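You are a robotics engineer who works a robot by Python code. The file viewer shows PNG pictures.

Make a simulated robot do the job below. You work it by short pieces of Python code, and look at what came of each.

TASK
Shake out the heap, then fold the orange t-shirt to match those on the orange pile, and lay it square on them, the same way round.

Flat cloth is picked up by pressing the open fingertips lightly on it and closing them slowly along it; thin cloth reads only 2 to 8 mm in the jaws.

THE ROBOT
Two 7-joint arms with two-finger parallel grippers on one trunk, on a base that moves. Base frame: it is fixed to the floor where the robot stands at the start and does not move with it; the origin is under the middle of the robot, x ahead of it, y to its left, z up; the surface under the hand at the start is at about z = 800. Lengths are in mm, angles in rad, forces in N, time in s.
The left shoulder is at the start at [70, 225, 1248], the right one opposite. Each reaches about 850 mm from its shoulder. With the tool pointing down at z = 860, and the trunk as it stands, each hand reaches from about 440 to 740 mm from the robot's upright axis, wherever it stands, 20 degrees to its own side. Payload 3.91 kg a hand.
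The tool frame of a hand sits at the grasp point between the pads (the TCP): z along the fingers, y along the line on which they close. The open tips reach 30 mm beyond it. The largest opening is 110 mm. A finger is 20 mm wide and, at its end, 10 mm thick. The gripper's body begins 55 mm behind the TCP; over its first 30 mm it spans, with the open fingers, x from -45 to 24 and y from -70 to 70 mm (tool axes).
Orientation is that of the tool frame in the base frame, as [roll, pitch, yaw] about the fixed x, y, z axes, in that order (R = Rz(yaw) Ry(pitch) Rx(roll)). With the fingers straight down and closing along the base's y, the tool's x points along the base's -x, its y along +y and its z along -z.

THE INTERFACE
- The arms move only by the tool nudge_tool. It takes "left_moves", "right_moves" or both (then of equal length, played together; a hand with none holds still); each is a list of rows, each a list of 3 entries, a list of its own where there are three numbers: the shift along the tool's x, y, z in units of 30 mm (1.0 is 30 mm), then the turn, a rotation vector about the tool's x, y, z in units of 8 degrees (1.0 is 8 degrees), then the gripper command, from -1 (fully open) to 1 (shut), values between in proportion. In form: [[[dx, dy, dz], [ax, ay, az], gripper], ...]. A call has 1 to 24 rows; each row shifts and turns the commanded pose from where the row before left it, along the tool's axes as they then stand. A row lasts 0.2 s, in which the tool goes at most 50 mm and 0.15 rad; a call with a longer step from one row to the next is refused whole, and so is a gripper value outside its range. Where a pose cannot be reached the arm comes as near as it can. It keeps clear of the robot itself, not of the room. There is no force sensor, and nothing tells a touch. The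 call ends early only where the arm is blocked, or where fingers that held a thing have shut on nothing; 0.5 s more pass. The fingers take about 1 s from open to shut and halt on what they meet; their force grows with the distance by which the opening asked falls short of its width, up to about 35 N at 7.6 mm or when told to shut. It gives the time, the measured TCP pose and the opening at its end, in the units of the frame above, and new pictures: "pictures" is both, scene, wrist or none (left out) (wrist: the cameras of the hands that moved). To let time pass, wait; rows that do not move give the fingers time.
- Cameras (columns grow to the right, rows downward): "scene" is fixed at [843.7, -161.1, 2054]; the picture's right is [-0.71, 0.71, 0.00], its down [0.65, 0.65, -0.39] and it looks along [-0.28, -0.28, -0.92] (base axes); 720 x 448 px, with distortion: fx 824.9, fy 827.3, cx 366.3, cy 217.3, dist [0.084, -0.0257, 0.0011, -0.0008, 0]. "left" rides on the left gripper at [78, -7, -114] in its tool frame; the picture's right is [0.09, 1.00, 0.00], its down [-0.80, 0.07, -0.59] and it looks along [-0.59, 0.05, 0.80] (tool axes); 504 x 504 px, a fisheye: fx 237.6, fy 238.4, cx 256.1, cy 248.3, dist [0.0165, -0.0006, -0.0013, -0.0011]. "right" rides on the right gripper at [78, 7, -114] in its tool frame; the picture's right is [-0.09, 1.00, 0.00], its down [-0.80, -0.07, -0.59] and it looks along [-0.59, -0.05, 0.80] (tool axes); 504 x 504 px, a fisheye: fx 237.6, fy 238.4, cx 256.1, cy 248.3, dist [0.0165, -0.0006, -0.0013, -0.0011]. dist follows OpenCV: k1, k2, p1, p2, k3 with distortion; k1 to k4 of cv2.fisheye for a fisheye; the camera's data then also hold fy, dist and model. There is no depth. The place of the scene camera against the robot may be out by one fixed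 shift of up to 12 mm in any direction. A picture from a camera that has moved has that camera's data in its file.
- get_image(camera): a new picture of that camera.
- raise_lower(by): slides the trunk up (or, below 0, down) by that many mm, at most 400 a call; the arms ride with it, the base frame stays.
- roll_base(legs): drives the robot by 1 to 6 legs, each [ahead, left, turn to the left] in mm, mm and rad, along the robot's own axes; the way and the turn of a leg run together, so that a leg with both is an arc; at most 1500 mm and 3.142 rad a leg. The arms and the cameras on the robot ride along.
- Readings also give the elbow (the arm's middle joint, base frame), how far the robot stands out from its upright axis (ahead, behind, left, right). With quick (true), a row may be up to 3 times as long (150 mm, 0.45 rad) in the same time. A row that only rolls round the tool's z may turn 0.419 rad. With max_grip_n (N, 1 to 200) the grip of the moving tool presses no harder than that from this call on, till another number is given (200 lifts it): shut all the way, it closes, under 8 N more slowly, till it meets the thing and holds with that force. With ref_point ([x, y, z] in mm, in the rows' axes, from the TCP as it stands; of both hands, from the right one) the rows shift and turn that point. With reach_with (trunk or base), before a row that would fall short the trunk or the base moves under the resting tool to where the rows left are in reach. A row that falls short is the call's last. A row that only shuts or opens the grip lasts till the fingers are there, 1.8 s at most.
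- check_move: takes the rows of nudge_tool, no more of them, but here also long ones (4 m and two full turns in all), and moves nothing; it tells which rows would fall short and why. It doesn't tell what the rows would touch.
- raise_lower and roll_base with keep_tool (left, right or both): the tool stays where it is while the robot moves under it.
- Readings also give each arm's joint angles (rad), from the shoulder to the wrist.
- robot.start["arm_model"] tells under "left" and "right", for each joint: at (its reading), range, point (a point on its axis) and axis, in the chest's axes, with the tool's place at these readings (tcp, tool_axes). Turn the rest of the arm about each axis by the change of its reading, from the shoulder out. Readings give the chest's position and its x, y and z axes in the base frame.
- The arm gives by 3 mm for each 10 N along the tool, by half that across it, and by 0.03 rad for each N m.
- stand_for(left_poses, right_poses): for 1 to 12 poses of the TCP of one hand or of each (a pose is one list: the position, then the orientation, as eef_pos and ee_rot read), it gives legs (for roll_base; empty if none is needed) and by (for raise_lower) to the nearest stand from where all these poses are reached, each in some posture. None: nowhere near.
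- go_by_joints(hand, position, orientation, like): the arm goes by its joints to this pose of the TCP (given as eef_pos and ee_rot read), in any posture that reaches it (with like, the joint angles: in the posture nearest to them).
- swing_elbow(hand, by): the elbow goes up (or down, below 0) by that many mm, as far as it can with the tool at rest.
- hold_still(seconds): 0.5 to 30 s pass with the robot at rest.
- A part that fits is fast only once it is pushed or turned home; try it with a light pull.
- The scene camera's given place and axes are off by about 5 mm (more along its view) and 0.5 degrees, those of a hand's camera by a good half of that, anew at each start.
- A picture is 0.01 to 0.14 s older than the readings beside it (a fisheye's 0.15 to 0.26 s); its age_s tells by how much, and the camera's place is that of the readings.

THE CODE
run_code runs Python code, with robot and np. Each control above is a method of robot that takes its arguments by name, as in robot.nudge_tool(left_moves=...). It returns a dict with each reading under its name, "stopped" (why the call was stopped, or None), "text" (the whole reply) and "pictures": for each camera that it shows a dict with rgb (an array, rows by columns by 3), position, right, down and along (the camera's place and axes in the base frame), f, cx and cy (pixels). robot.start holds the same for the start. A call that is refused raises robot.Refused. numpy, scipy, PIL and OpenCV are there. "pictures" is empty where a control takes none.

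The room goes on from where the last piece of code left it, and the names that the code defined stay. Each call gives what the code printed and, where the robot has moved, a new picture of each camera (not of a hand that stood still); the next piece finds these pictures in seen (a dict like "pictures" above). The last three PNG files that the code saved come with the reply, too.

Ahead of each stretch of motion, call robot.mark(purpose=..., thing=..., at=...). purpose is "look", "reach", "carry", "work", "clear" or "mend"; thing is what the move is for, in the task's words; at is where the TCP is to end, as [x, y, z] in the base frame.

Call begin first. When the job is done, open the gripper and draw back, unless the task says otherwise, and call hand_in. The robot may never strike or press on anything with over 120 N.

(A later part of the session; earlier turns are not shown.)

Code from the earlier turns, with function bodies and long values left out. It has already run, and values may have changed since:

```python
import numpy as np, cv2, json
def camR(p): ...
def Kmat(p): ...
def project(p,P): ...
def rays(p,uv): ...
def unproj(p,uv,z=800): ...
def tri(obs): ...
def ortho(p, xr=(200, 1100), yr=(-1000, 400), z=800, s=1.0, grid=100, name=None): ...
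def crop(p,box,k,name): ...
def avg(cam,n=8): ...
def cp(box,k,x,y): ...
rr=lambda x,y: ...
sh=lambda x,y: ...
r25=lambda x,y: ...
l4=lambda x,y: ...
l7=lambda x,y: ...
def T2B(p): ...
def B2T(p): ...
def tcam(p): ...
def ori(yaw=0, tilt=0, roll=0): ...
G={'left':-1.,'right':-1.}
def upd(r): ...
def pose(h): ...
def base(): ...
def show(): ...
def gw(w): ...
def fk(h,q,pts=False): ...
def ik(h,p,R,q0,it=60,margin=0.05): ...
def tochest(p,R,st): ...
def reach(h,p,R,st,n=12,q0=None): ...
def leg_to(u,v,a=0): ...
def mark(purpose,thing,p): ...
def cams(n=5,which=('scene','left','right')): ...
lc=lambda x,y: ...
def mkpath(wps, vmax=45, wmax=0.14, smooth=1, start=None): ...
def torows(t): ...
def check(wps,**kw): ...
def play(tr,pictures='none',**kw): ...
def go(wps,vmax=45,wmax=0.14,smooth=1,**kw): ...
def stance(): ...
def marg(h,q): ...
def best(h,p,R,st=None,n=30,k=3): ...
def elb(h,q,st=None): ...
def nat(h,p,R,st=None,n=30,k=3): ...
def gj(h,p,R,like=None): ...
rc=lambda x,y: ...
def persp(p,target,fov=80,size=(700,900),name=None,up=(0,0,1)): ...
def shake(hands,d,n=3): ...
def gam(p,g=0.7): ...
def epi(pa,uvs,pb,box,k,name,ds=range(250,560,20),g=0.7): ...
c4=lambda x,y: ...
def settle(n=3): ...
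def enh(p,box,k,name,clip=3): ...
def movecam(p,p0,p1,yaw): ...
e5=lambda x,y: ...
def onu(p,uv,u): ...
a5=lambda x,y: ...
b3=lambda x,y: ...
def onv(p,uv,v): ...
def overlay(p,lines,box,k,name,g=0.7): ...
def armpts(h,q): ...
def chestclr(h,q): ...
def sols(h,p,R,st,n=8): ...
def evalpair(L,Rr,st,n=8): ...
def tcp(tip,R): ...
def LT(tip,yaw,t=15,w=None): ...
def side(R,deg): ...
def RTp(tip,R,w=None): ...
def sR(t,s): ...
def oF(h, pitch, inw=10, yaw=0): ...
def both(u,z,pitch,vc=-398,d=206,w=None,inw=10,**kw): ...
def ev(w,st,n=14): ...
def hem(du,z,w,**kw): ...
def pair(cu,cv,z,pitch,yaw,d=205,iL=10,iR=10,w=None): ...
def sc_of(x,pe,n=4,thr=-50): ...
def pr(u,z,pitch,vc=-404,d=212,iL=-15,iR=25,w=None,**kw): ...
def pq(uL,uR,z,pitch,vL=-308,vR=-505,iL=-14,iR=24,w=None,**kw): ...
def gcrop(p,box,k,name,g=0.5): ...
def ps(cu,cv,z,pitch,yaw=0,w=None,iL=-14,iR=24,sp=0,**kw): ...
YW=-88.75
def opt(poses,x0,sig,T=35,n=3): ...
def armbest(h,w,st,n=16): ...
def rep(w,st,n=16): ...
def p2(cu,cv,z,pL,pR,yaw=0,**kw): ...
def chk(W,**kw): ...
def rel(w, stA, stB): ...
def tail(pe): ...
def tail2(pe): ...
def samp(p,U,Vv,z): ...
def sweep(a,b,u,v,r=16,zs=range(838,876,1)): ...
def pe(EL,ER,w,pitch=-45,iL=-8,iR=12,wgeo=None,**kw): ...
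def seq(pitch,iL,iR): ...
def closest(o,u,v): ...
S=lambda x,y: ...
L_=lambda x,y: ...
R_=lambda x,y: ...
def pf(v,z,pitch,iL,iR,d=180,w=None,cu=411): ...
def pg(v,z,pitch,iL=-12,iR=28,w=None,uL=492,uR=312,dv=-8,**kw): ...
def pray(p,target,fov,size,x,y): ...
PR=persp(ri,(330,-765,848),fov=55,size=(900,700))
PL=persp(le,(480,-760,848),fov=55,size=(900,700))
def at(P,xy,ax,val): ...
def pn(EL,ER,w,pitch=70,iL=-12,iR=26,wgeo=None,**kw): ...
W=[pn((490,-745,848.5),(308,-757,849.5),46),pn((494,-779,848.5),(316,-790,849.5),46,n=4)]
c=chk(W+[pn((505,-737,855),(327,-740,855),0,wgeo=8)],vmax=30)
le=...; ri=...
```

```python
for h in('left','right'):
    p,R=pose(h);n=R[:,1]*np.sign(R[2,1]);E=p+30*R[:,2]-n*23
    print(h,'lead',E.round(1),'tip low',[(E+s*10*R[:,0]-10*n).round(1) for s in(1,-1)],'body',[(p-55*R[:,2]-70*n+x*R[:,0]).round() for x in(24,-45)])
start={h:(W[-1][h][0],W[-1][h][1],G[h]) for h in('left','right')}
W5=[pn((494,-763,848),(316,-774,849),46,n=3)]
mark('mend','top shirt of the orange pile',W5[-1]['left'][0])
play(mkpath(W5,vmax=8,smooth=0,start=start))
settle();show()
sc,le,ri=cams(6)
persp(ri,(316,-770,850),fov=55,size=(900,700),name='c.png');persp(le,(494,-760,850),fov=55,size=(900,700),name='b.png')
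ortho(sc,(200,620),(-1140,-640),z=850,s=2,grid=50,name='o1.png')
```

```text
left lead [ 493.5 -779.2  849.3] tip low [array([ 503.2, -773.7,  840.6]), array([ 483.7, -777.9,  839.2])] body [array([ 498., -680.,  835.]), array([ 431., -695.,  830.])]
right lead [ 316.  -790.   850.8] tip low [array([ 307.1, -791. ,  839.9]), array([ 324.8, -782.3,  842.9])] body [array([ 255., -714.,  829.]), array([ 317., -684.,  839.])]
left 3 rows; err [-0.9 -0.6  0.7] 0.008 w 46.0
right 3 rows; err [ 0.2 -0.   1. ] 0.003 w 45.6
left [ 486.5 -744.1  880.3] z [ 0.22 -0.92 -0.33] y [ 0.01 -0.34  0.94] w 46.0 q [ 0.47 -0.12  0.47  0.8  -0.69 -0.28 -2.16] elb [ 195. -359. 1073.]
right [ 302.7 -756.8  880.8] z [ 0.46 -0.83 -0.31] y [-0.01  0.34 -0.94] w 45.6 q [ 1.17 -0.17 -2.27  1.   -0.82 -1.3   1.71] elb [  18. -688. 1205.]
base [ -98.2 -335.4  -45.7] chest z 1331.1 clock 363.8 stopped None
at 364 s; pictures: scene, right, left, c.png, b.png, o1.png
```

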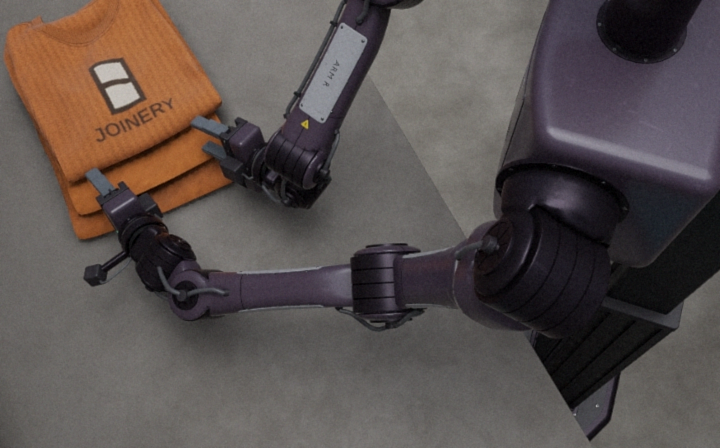

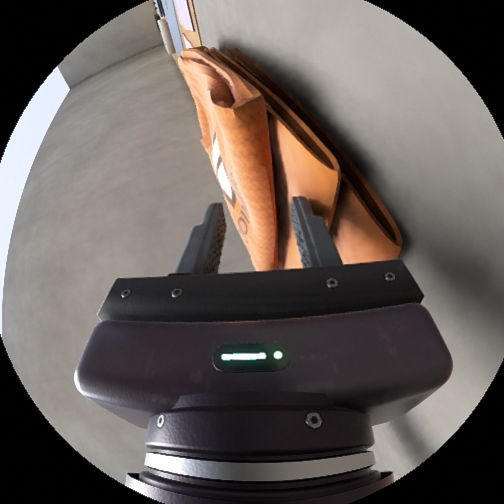

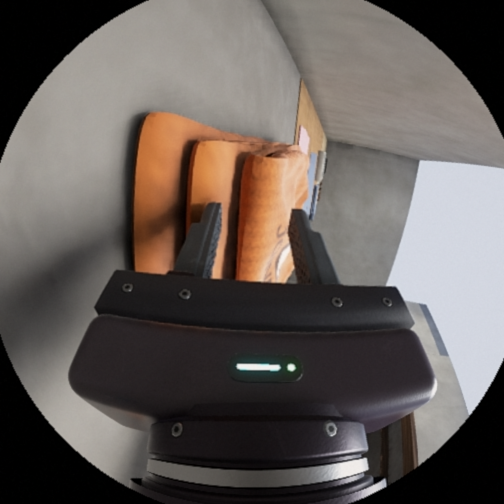

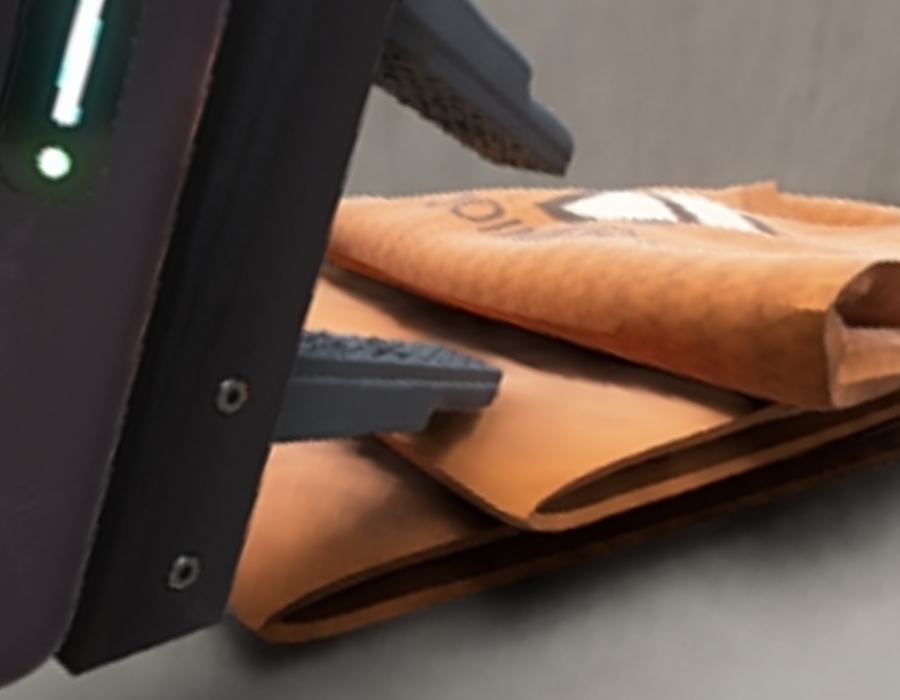

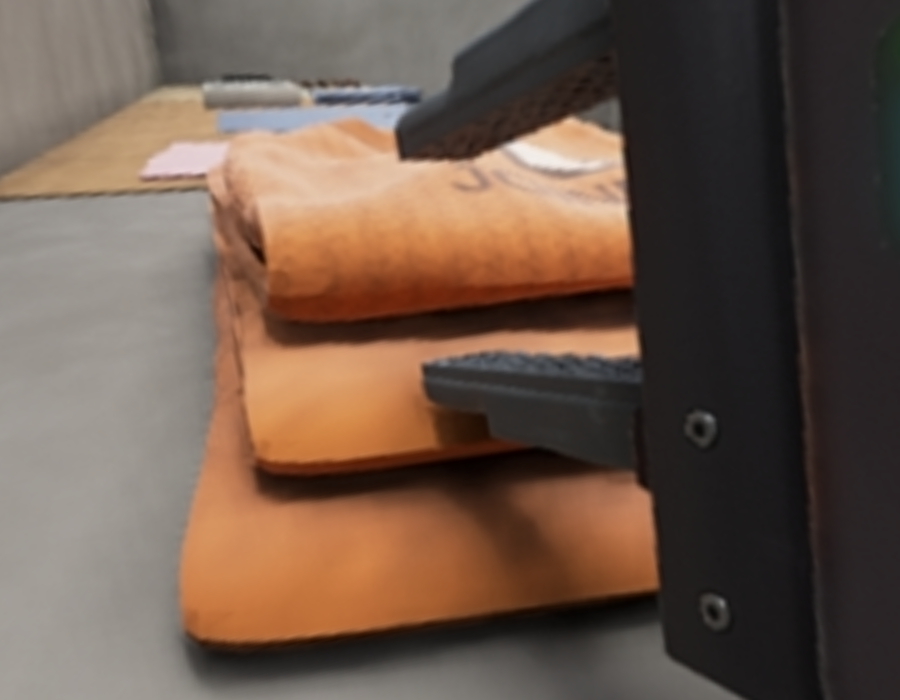

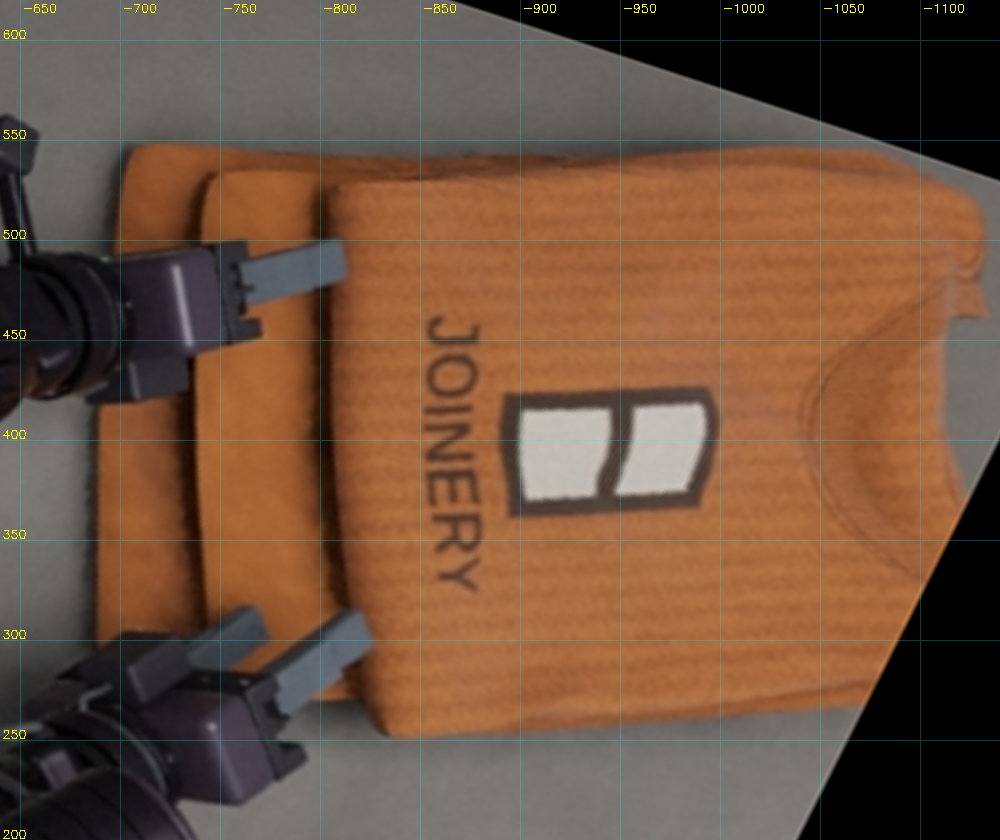

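```python
start={h:(W5[-1][h][0],W5[-1][h][1],G[h]) for h in('left','right')}
K=dict(pitch=52,iL=-10,iR=20)
W6=[pn((494,-766,857),(316,-776,858),26,pitch=61,iL=-11,iR=23,n=2),pn((494,-782,855),(316,-788,856),14,**K,n=3),pn((494,-783,846.3),(316,-789,847.3),14,**K,n=3)]
c=chk(W6+[pn((494,-740,846.3),(316,-746,847.3),14,**K)],vmax=30);print(c)
if 'fall short' not in c[1]:
    play(mkpath(W6,vmax=15,wmax=0.1,smooth=0,start=start))
    start={h:(W6[-1][h][0],W6[-1][h][1],G[h]) for h in('left','right')}
    W7=[pn((494,-769,846.3),(316,-775,847.3),14,**K,n=3)]
    play(mkpath(W7,vmax=8,smooth=0,start=start))
    settle();show()
    sc,le,ri=cams(6)
    persp(ri,(316,-770,850),fov=55,size=(900,700),name='c.png');persp(le,(494,-760,850),fov=55,size=(900,700),name='b.png')
    ortho(sc,(200,620),(-1140,-640),z=850,s=2,grid=50,name='o1.png')
```

```text
(10, 'every row is in reach')
left 8 rows; err [-0.8 -0.2  1.1] 0.005 w 13.7
right 8 rows; err [-0.4  0.5  1. ] 0.007 w 14.4
left 3 rows; err [-1.4 -1.5  0.7] 0.009 w 13.3
right 3 rows; err [-0.2  0.7  1. ] 0.004 w 14.4
left [ 487.  -751.7  870.7] z [ 0.19 -0.78 -0.6 ] y [ 0.01 -0.61  0.79] w 13.3 q [ 0.5  -0.14  0.34  0.89 -0.47 -0.6  -2.16] elb [ 196. -369. 1079.]
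right [ 305.1 -756.6  871.2] z [ 0.36 -0.74 -0.58] y [-0.01  0.61 -0.79] w 14.4 q [ 1.19 -0.07 -2.06  1.05 -0.87 -1.07  1.68] elb [   5. -712. 1213.]
base [ -98.2 -335.4  -45.7] chest z 1331.8 clock 366.6 stopped None
at 367 s; pictures: scene, right, left, c.png, b.png, o1.png
```

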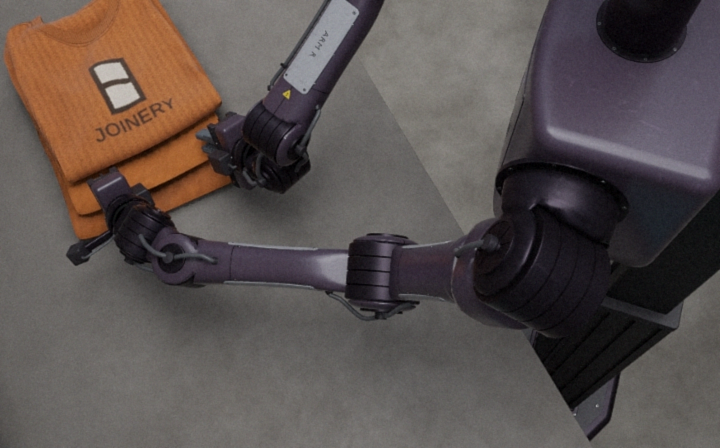

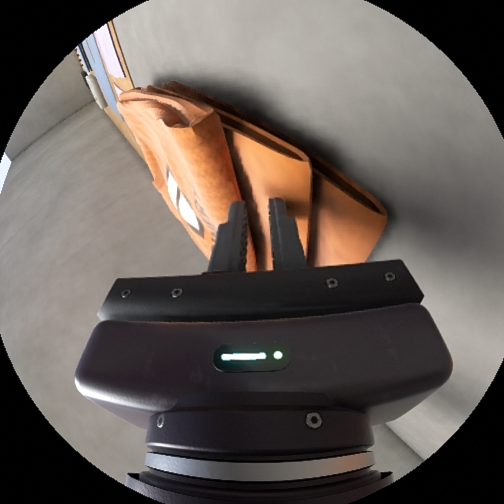

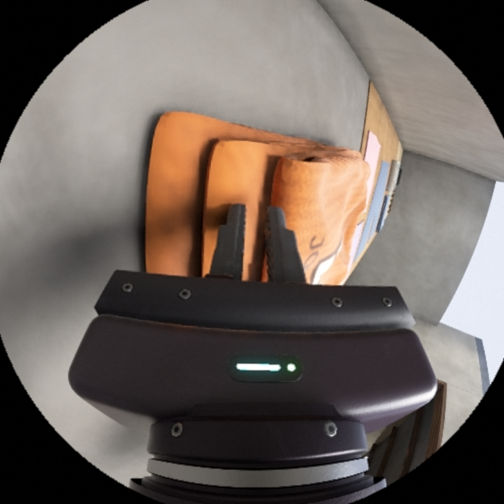

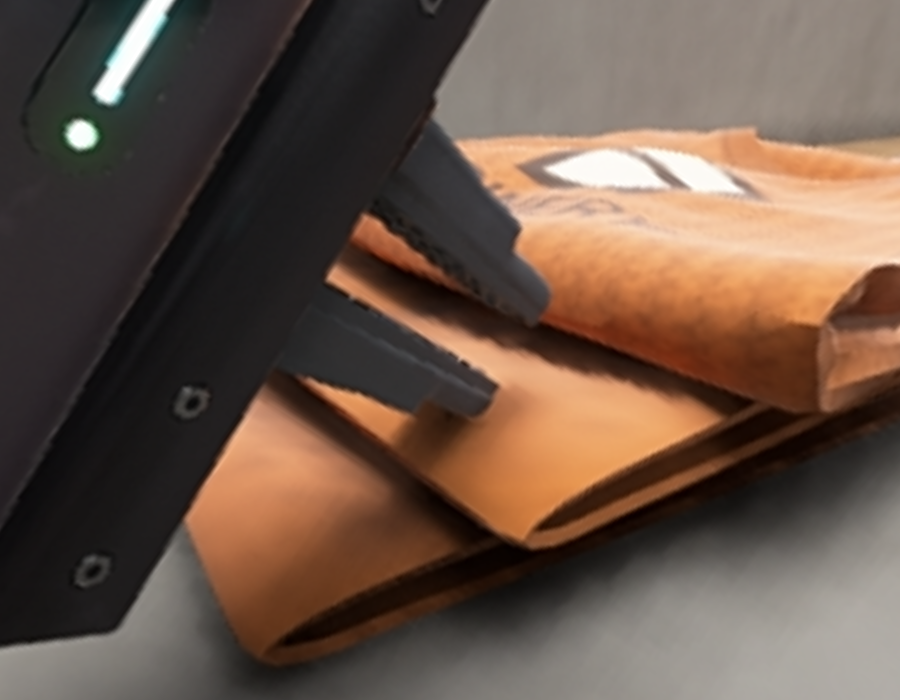

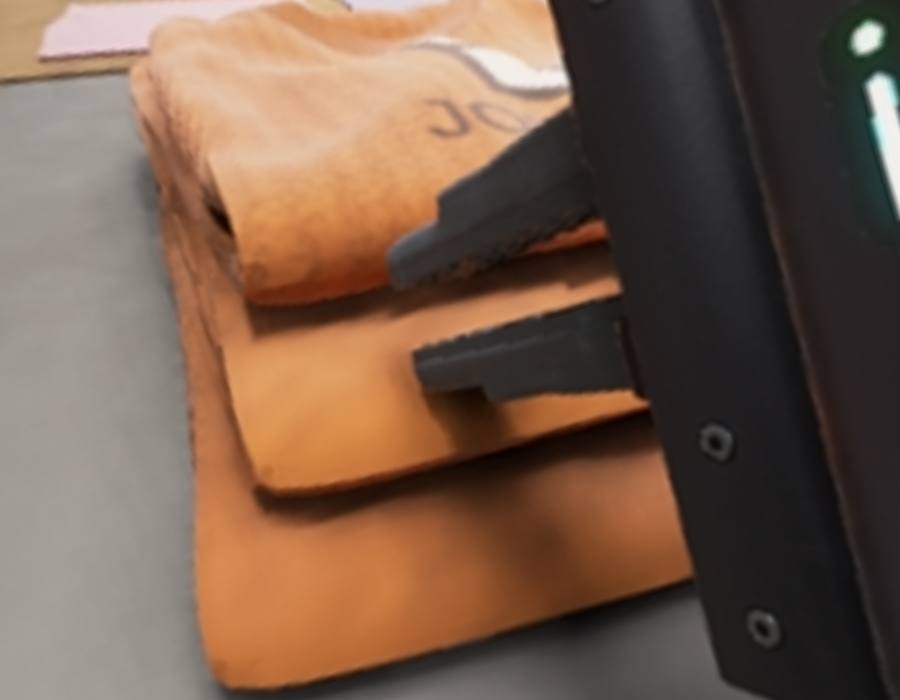

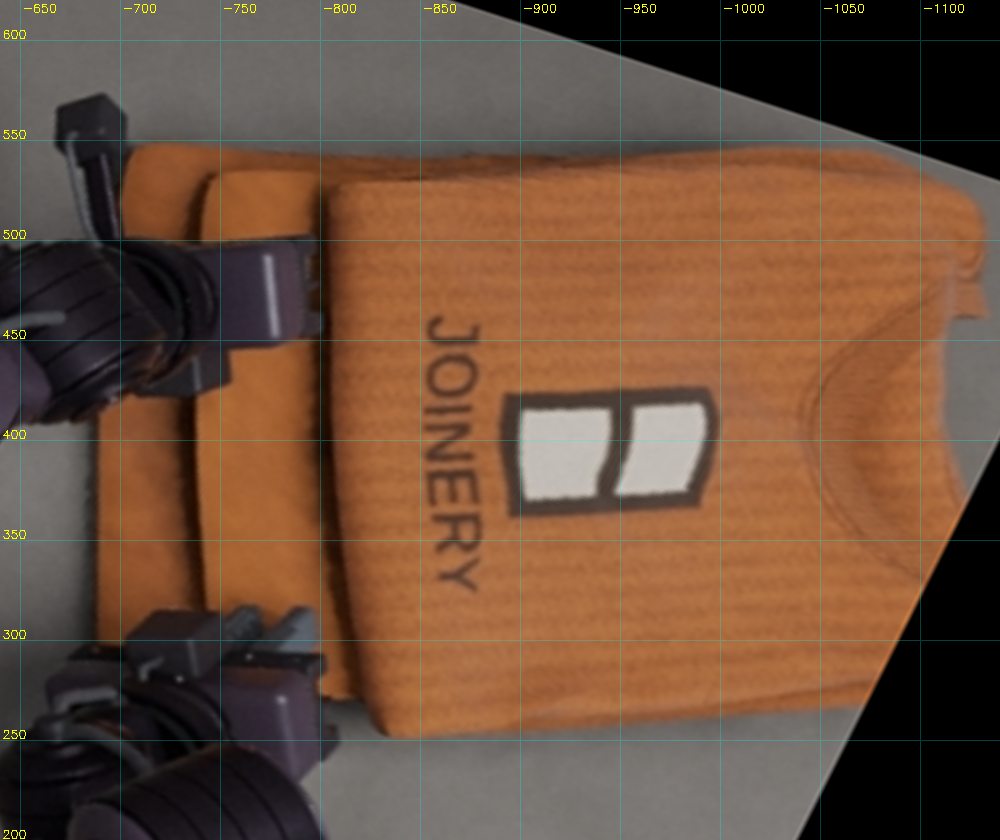

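```python
start={h:(W7[-1][h][0],W7[-1][h][1],G[h]) for h in('left','right')}
W8=[pn((494,-784,847),(316,-790,848),14,**K,n=2),pn((494,-784,842.3),(316,-790,843.3),14,**K,n=2)]
play(mkpath(W8,vmax=10,smooth=0,start=start))
settle();show()
sc,le,ri=cams(6)
persp(ri,(316,-785,845),fov=40,size=(900,700),name='c.png');persp(le,(494,-778,845),fov=40,size=(900,700),name='b.png')
```

```text
left 4 rows; err [-0.5  0.8  2.6] 0.007 w 13.3
right 4 rows; err [0.6 0.8 2.4] 0.008 w 14.1
left [ 487.9 -764.4  868.6] z [ 0.19 -0.78 -0.6 ] y [ 0.01 -0.61  0.79] w 13.3 q [ 0.55 -0.13  0.32  0.8  -0.43 -0.56 -2.17] elb [ 205. -377. 1087.]
right [ 305.9 -771.5  868.6] z [ 0.36 -0.74 -0.57] y [-0.01  0.61 -0.79] w 14.1 q [ 1.2  -0.06 -2.09  1.03 -0.82 -1.04  1.65] elb [   4. -715. 1215.]
base [ -98.1 -335.3  -45.7] chest z 1331.9 clock 367.9 stopped None
at 368 s; pictures: scene, right, left, c.png, b.png
```

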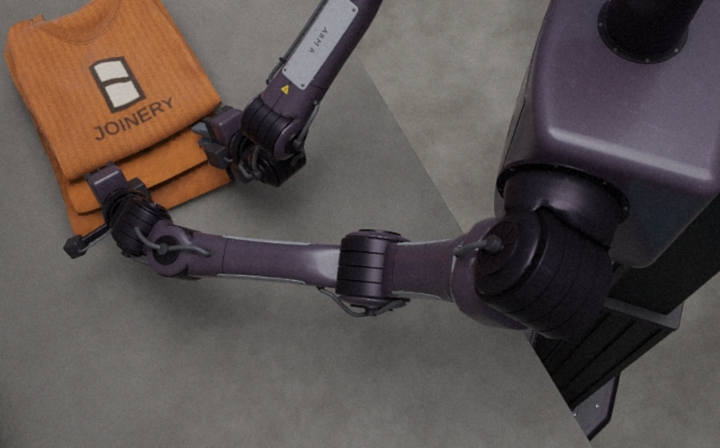

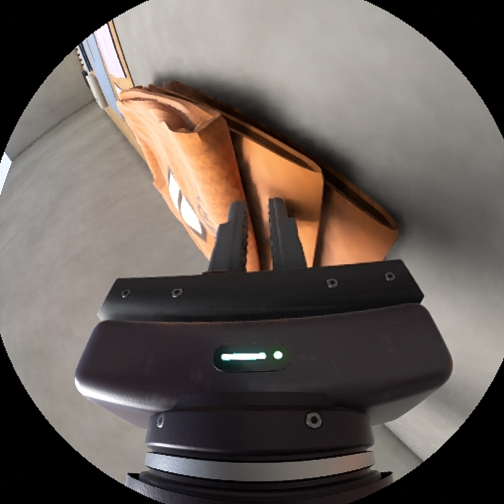

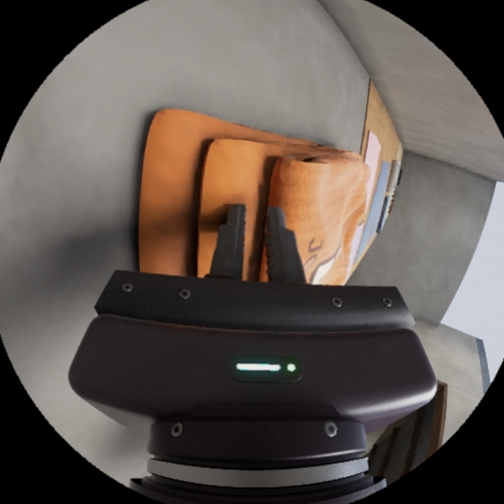

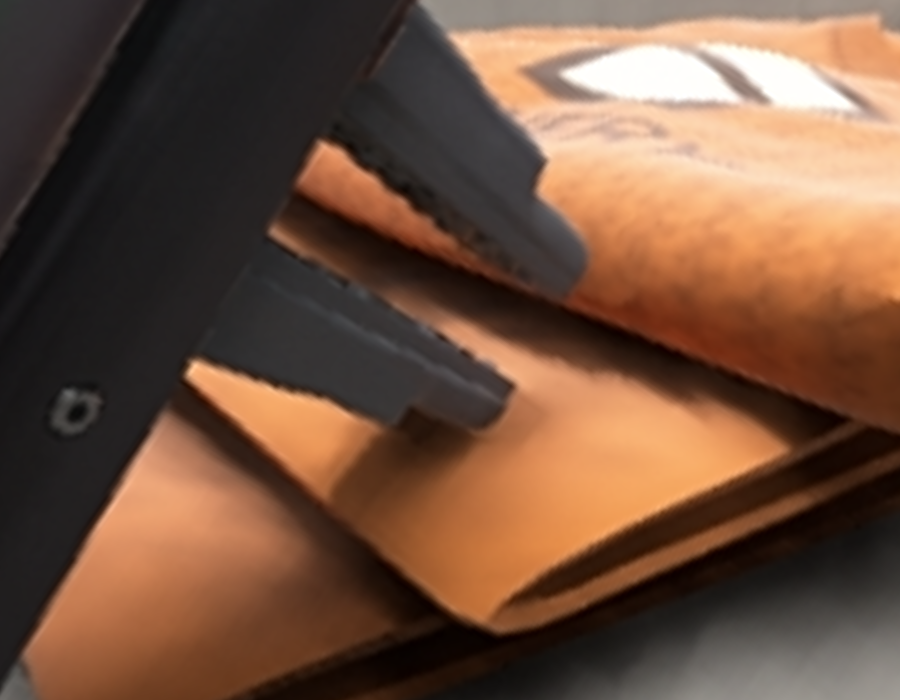

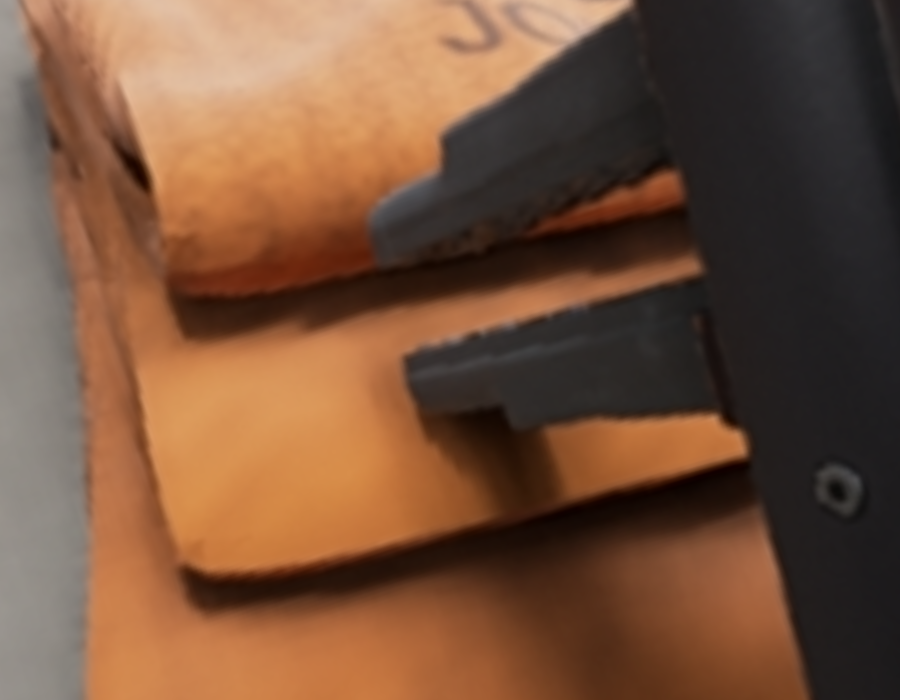

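```python
ortho(sc,(200,620),(-1140,-640),z=850,s=2,grid=50,name='o0.png')
start={h:(W8[-1][h][0],W8[-1][h][1],G[h]) for h in('left','right')}
W9=[pn((494,-770,842),(316,-776,843),14,**K,n=3)]
play(mkpath(W9,vmax=8,smooth=0,start=start))
settle();show()
sc,le,ri=cams(6)
ortho(sc,(200,620),(-1140,-640),z=850,s=2,grid=50,name='o1.png')
```

```text
left 3 rows; err [-1.9 -2.6  2.5] 0.014 w 12.9
right 3 rows; err [-1.  -2.2  2.2] 0.015 w 13.3
left [ 486.5 -753.7  868.2] z [ 0.19 -0.78 -0.6 ] y [ 0.01 -0.61  0.8 ] w 12.9 q [ 0.51 -0.13  0.33  0.86 -0.46 -0.58 -2.15] elb [ 200. -369. 1081.]
right [ 304.3 -760.5  868.1] z [ 0.36 -0.74 -0.57] y [-0.01  0.6  -0.8 ] w 13.3 q [ 1.18 -0.07 -2.07  1.03 -0.84 -1.07  1.66] elb [   5. -711. 1211.]
base [ -98.3 -335.4  -45.7] chest z 1331.9 clock 368.9 stopped None
at 369 s; pictures: scene, right, left, o0.png, o1.png
```

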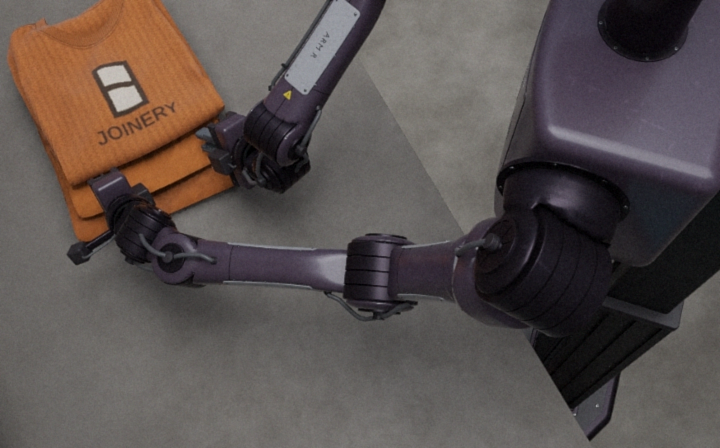

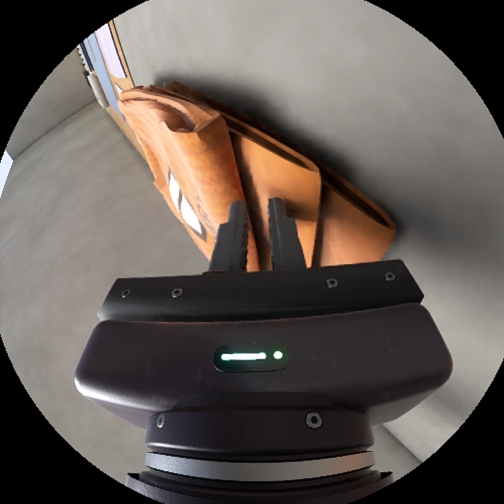

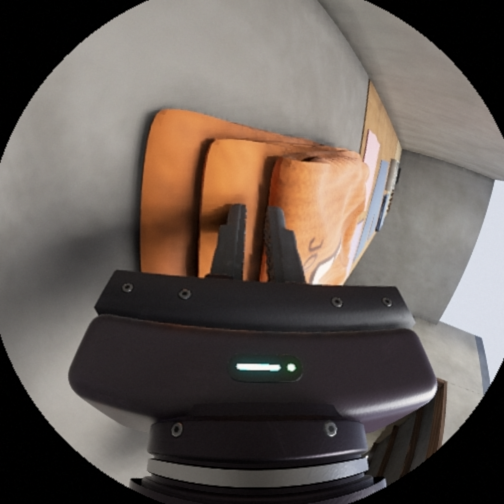

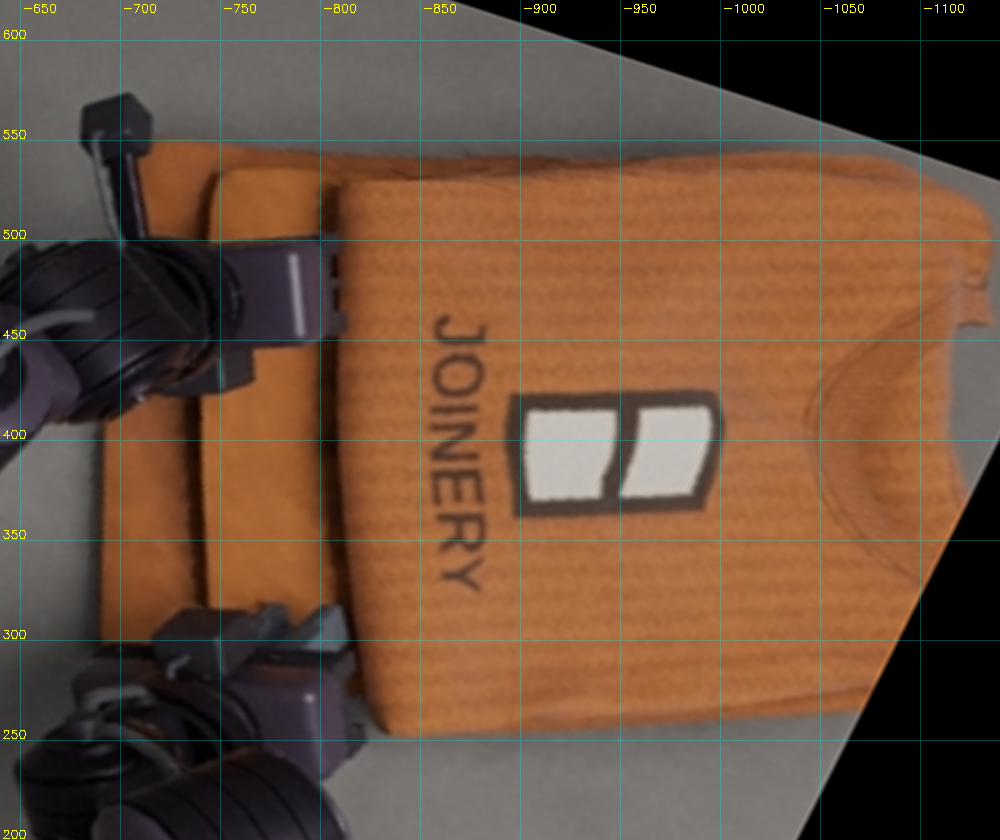

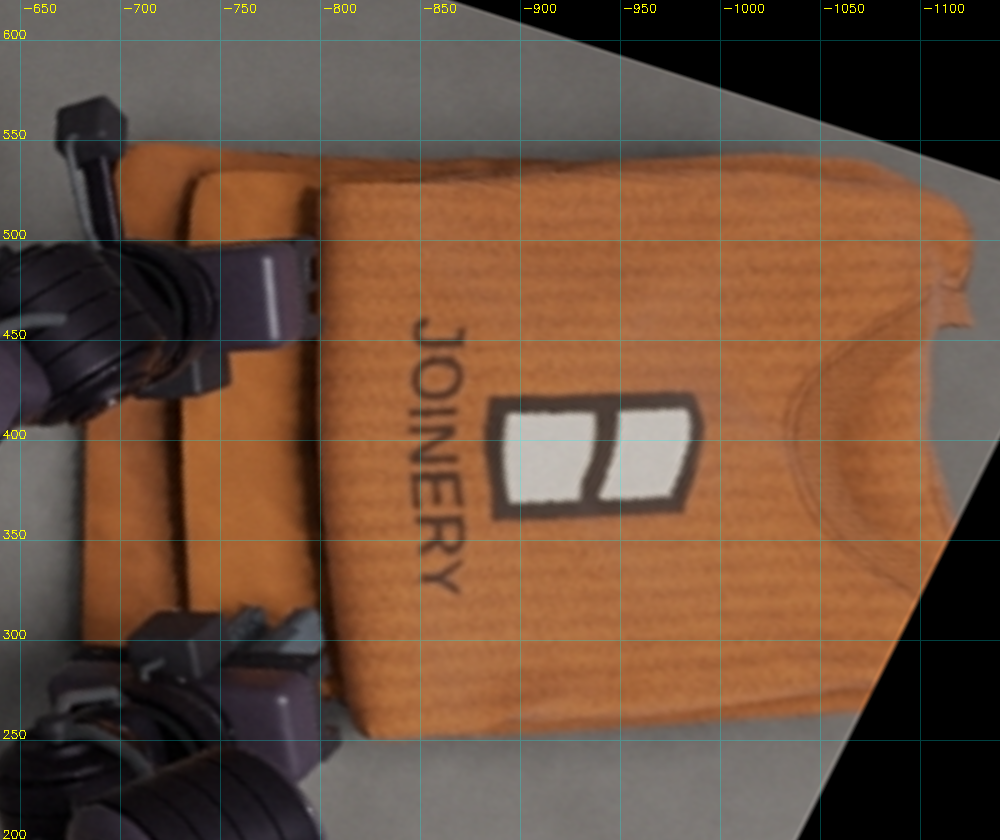

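```python
def LB(tip,pitch=35,i=-8,w=0): return RTp(np.array(tip,float),oF('left',pitch,i,YW),w)
Wb=[dict(left=LB((488,-768,862),50,-10,8),n=2),dict(left=LB((445,-690,850),38,-8,0)),dict(left=LB((436,-686,812))),dict(left=LB((436,-696,809.5)),n=2)]
c=chk(Wb,vmax=30);print(c)
if 'fall short' not in c[1]:
    mark('mend','bottom shirt of the orange pile',Wb[-1]['left'][0])
    play(mkpath(Wb,vmax=25,smooth=0,start={'left':(W9[-1]['left'][0],W9[-1]['left'][1],G['left'])}))
    show()
    W10=[dict(right=pn((494,-770,842),(317,-760,842.7),14,**K)['right'],n=3)]
    print(chk(W10))
    mark('mend','top shirt of the orange pile',W10[-1]['right'][0])
    play(mkpath(W10,vmax=8,smooth=0,start={'right':(W9[-1]['right'][0],W9[-1]['right'][1],G['right'])}))
    settle();show()
    sc,le,ri=cams(6)
    ortho(sc,(200,620),(-1140,-640),z=850,s=2,grid=50,name='o1.png')
    persp(ri,(330,-740,830),fov=60,size=(900,700),name='c.png');persp(le,(460,-730,825),fov=60,size=(900,700),name='b.png')
```

```text
(9, 'every row is in reach')
left 10 rows; err [ 0.1 -0.1  0.3] 0.005 w 0.0
left [ 431.5 -679.1  834.1] z [ 0.15 -0.57 -0.81] y [ 0.01 -0.82  0.58] w 0.0 q [ 0.25 -0.11  0.14  1.22 -0.38 -0.9  -2.06] elb [ 154. -317. 1047.]
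right [ 304.5 -760.3  868.5] z [ 0.35 -0.74 -0.57] y [-0.01  0.6  -0.8 ] w 13.3 q [ 1.18 -0.07 -2.06  1.03 -0.85 -1.07  1.66] elb [   5. -711. 1210.]
base [ -98.2 -335.4  -45.7] chest z 1331.7 clock 372.2 stopped None
(3, 'every row is in reach')
right 3 rows; err [ 0.1 -1.6  2.8] 0.016 w 13.3
left [ 432.1 -678.6  834.9] z [ 0.15 -0.57 -0.81] y [ 0.01 -0.82  0.58] w 0.0 q [ 0.25 -0.11  0.14  1.22 -0.38 -0.9  -2.06] elb [ 154. -317. 1047.]
right [ 306.5 -743.9  868.4] z [ 0.35 -0.74 -0.57] y [-0.01  0.6  -0.8 ] w 13.3 q [ 1.16 -0.1  -2.04  1.02 -0.87 -1.11  1.67] elb [   7. -704. 1205.]
base [ -98.1 -335.4  -45.7] chest z 1331.7 clock 373.2 stopped None
at 374 s; pictures: scene, right, left, o1.png, c.png, b.png
```

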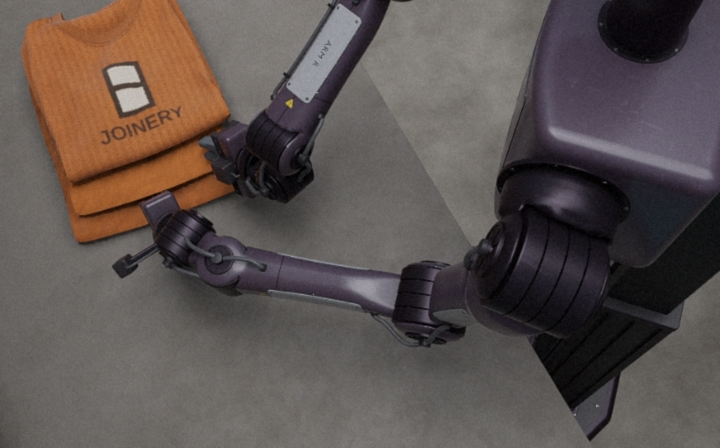

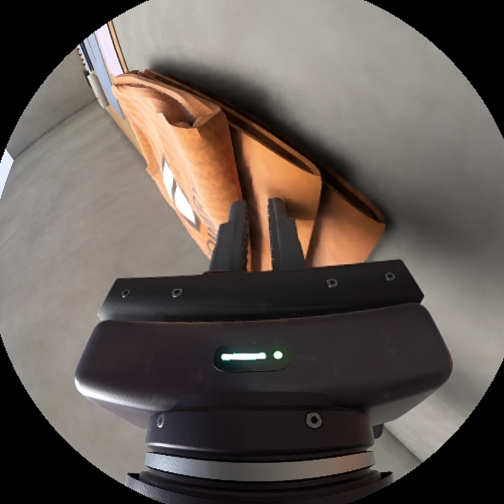

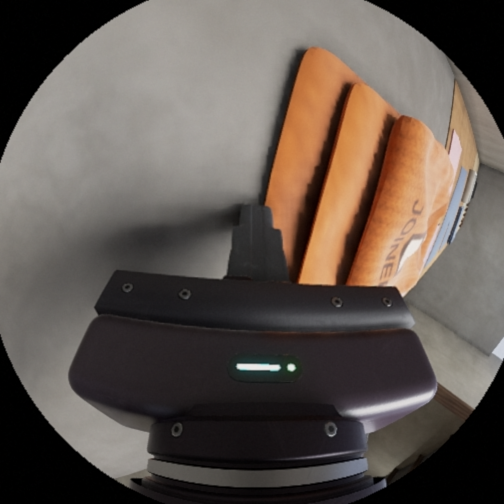

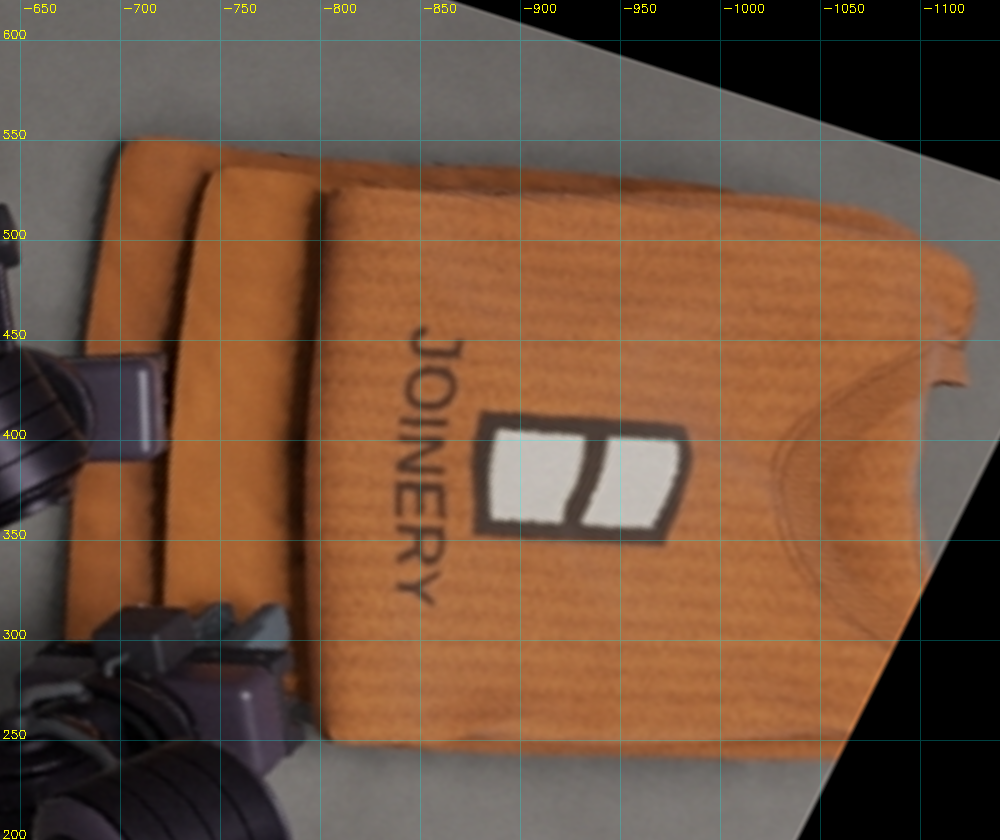

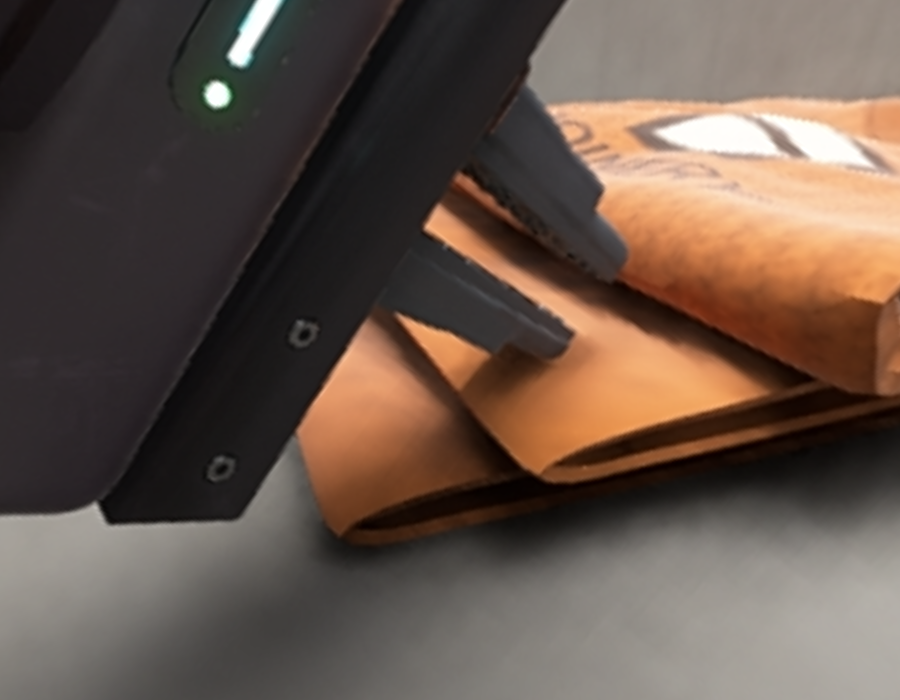

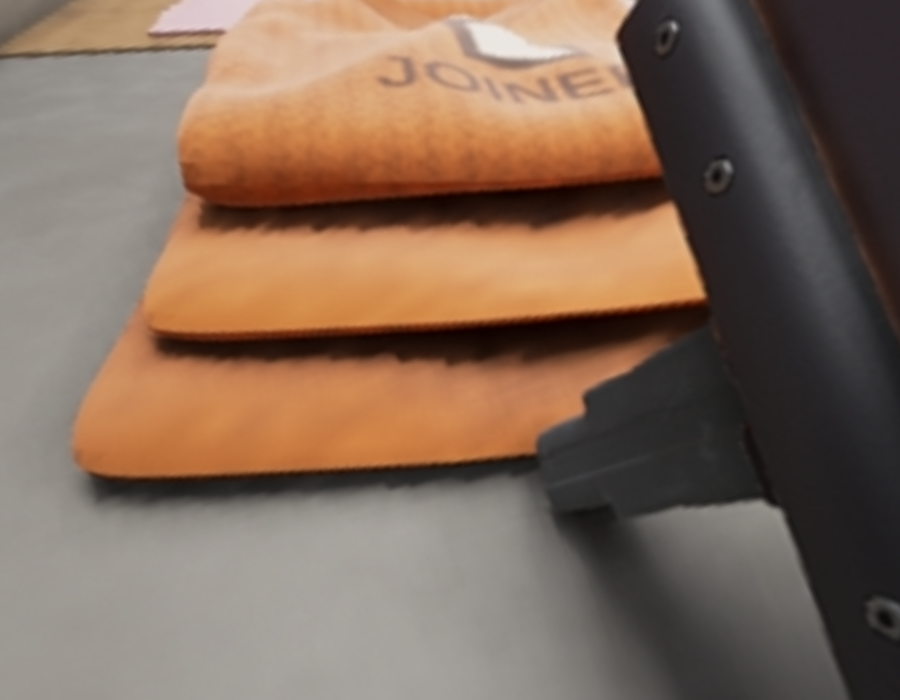

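```python
Wb2=[dict(left=LB((405,-684,813),33,5),n=2),dict(left=LB((368,-682,812),30,18),n=2),dict(left=LB((366,-690,811),30,18),n=2)]
c=chk(Wb2,vmax=30);print(c)
if 'fall short' not in c[1]:
    mark('mend','bottom shirt of the orange pile',Wb2[-1]['left'][0])
    play(mkpath(Wb2,vmax=25,wmax=0.12,smooth=0,start={'left':(Wb[-1]['left'][0],Wb[-1]['left'][1],G['left'])}))
    W11=[dict(right=pn((494,-770,842),(319,-746,842.5),14,**K)['right'],n=3)]
    c=chk(W11);print(c)
    if 'fall short' not in c[1]:
        mark('mend','top shirt of the orange pile',W11[-1]['right'][0])
        play(mkpath(W11,vmax=8,smooth=0,start={'right':(W10[-1]['right'][0],W10[-1]['right'][1],G['right'])}))
    settle();show()
    sc,le,ri=cams(6)
    ortho(sc,(200,620),(-1140,-640),z=850,s=2,grid=50,name='o1.png')
    persp(ri,(330,-730,830),fov=60,size=(900,700),name='c.png')
```

```text
(6, 'every row is in reach')
left 6 rows; err [-0.1  2.1 -0.6] 0.009 w 0.0
(3, 'every row is in reach')
right 3 rows; err [-0.6 -4.3  2.8] 0.022 w 12.9
left [ 375.  -673.8  835.1] z [-0.3  -0.48 -0.82] y [ 0.01 -0.87  0.5 ] w 0.0 q [ 0.45 -0.2   0.51  0.97 -0.88 -1.28 -1.95] elb [ 176. -369. 1074.]
right [ 307.8 -732.6  868.2] z [ 0.35 -0.75 -0.56] y [-0.01  0.6  -0.8 ] w 12.9 q [ 1.14 -0.12 -2.02  1.01 -0.89 -1.14  1.67] elb [   9. -697. 1201.]
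base [ -98.2 -335.4  -45.7] chest z 1332.0 clock 376.2 stopped None
at 376 s; pictures: scene, right, left, o1.png, c.png
```

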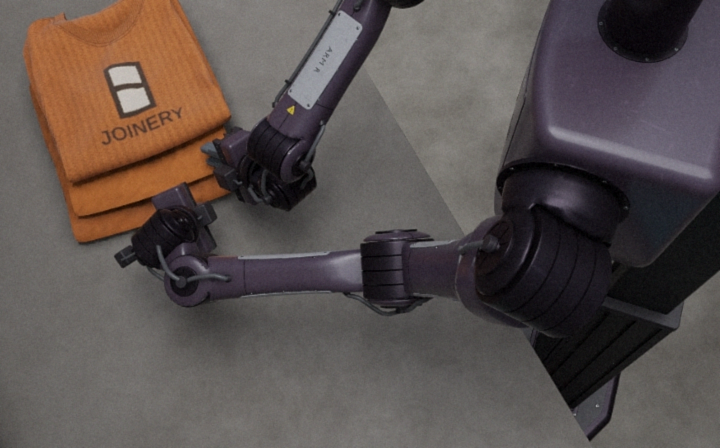

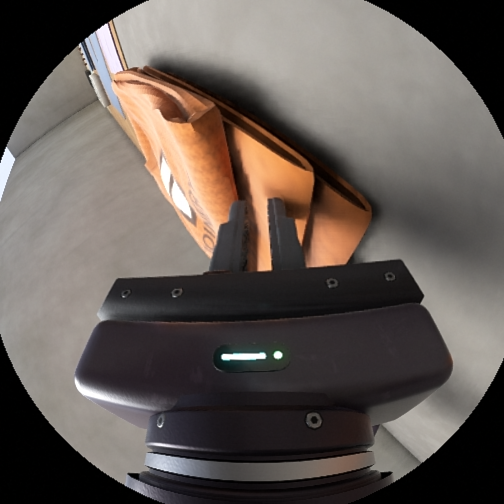

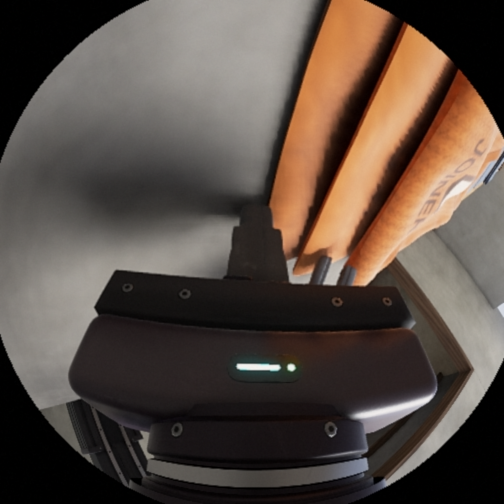

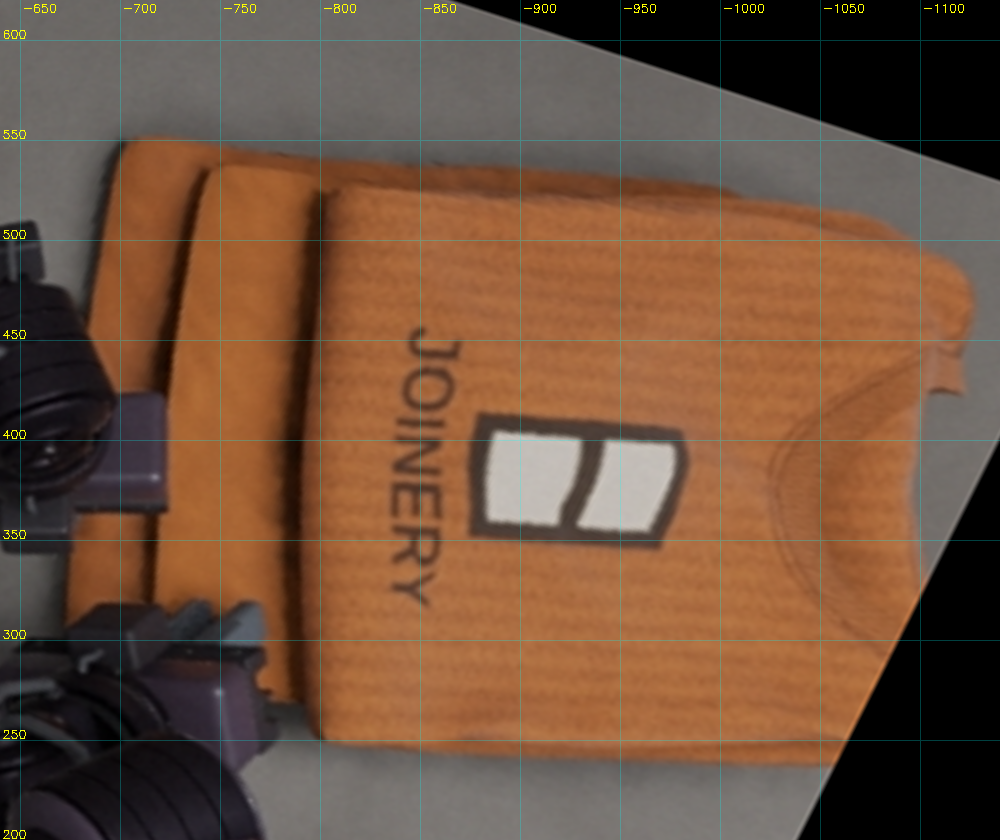

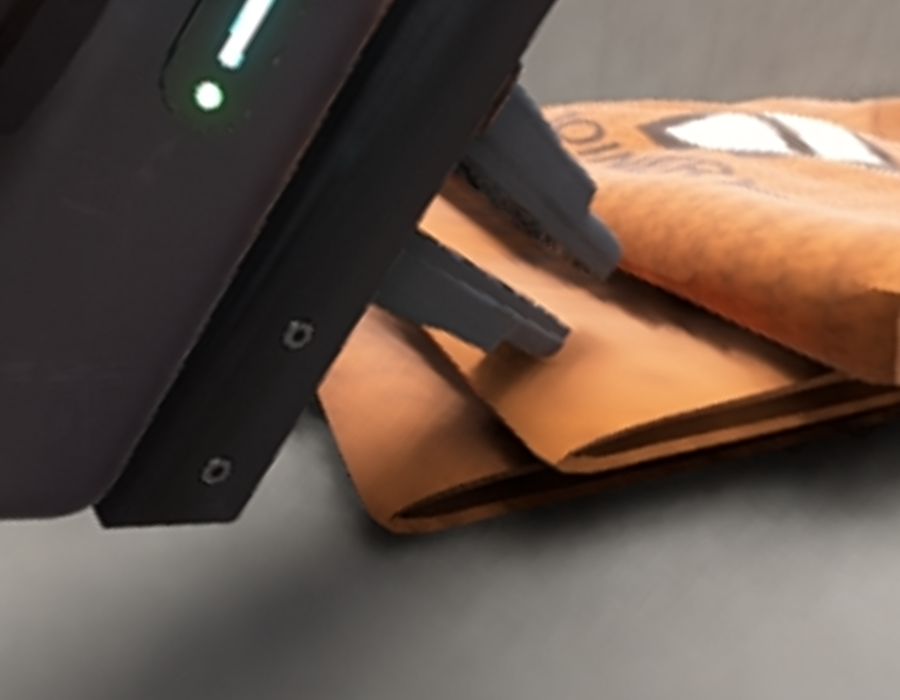

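```python
PLf=lambda E:pn(E,E,0,**K)['left']
Wl=[dict(left=LB((380,-678,850),35,10),n=2),dict(left=PLf((470,-740,858))),dict(left=PLf((503,-778,852))),dict(left=PLf((503,-778,842.2)),n=2)]
c=chk(Wl,vmax=30);print(c)
if 'fall short' not in c[1]:
    mark('mend','orange pile',Wl[-1]['left'][0])
    play(mkpath(Wl,vmax=28,wmax=0.12,smooth=0,start={'left':(Wb2[-1]['left'][0],Wb2[-1]['left'][1],G['left'])}))
    start={'left':(Wl[-1]['left'][0],Wl[-1]['left'][1],G['left']),'right':(W11[-1]['right'][0],W11[-1]['right'][1],G['right'])}
    W12=[dict(left=PLf((502,-770,842.2)),right=pn((0,0,0),(318,-761,842.8),14,**K)['right'],n=4)]
    play(mkpath(W12,vmax=8,smooth=0,start=start))
    settle();show()
    sc,le,ri=cams(6)
    ortho(sc,(200,620),(-1140,-640),z=850,s=2,grid=50,name='o1.png')
```

```text
(10, 'every row is in reach')
left 10 rows; err [ 0.1 -0.3  1.9] 0.009 w 0.0
left 4 rows; err [0.3 0.3 1.7] 0.01 w 0.0
right 4 rows; err [0.2 4.5 2.6] 0.002 w 14.1
left [ 496.6 -746.6  862.1] z [ 0.19 -0.78 -0.6 ] y [ 0.01 -0.61  0.79] w 0.0 q [ 0.53 -0.02  0.17  0.79 -0.5  -0.48 -1.98] elb [ 226. -354. 1083.]
right [ 307.5 -738.8  868.3] z [ 0.36 -0.73 -0.58] y [-0.01  0.61 -0.79] w 14.1 q [ 1.16 -0.09 -2.03  1.03 -0.86 -1.1   1.65] elb [   7. -704. 1205.]
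base [ -98.3 -335.2  -45.7] chest z 1331.8 clock 380.2 stopped None
at 380 s; pictures: scene, right, left, o1.png
```

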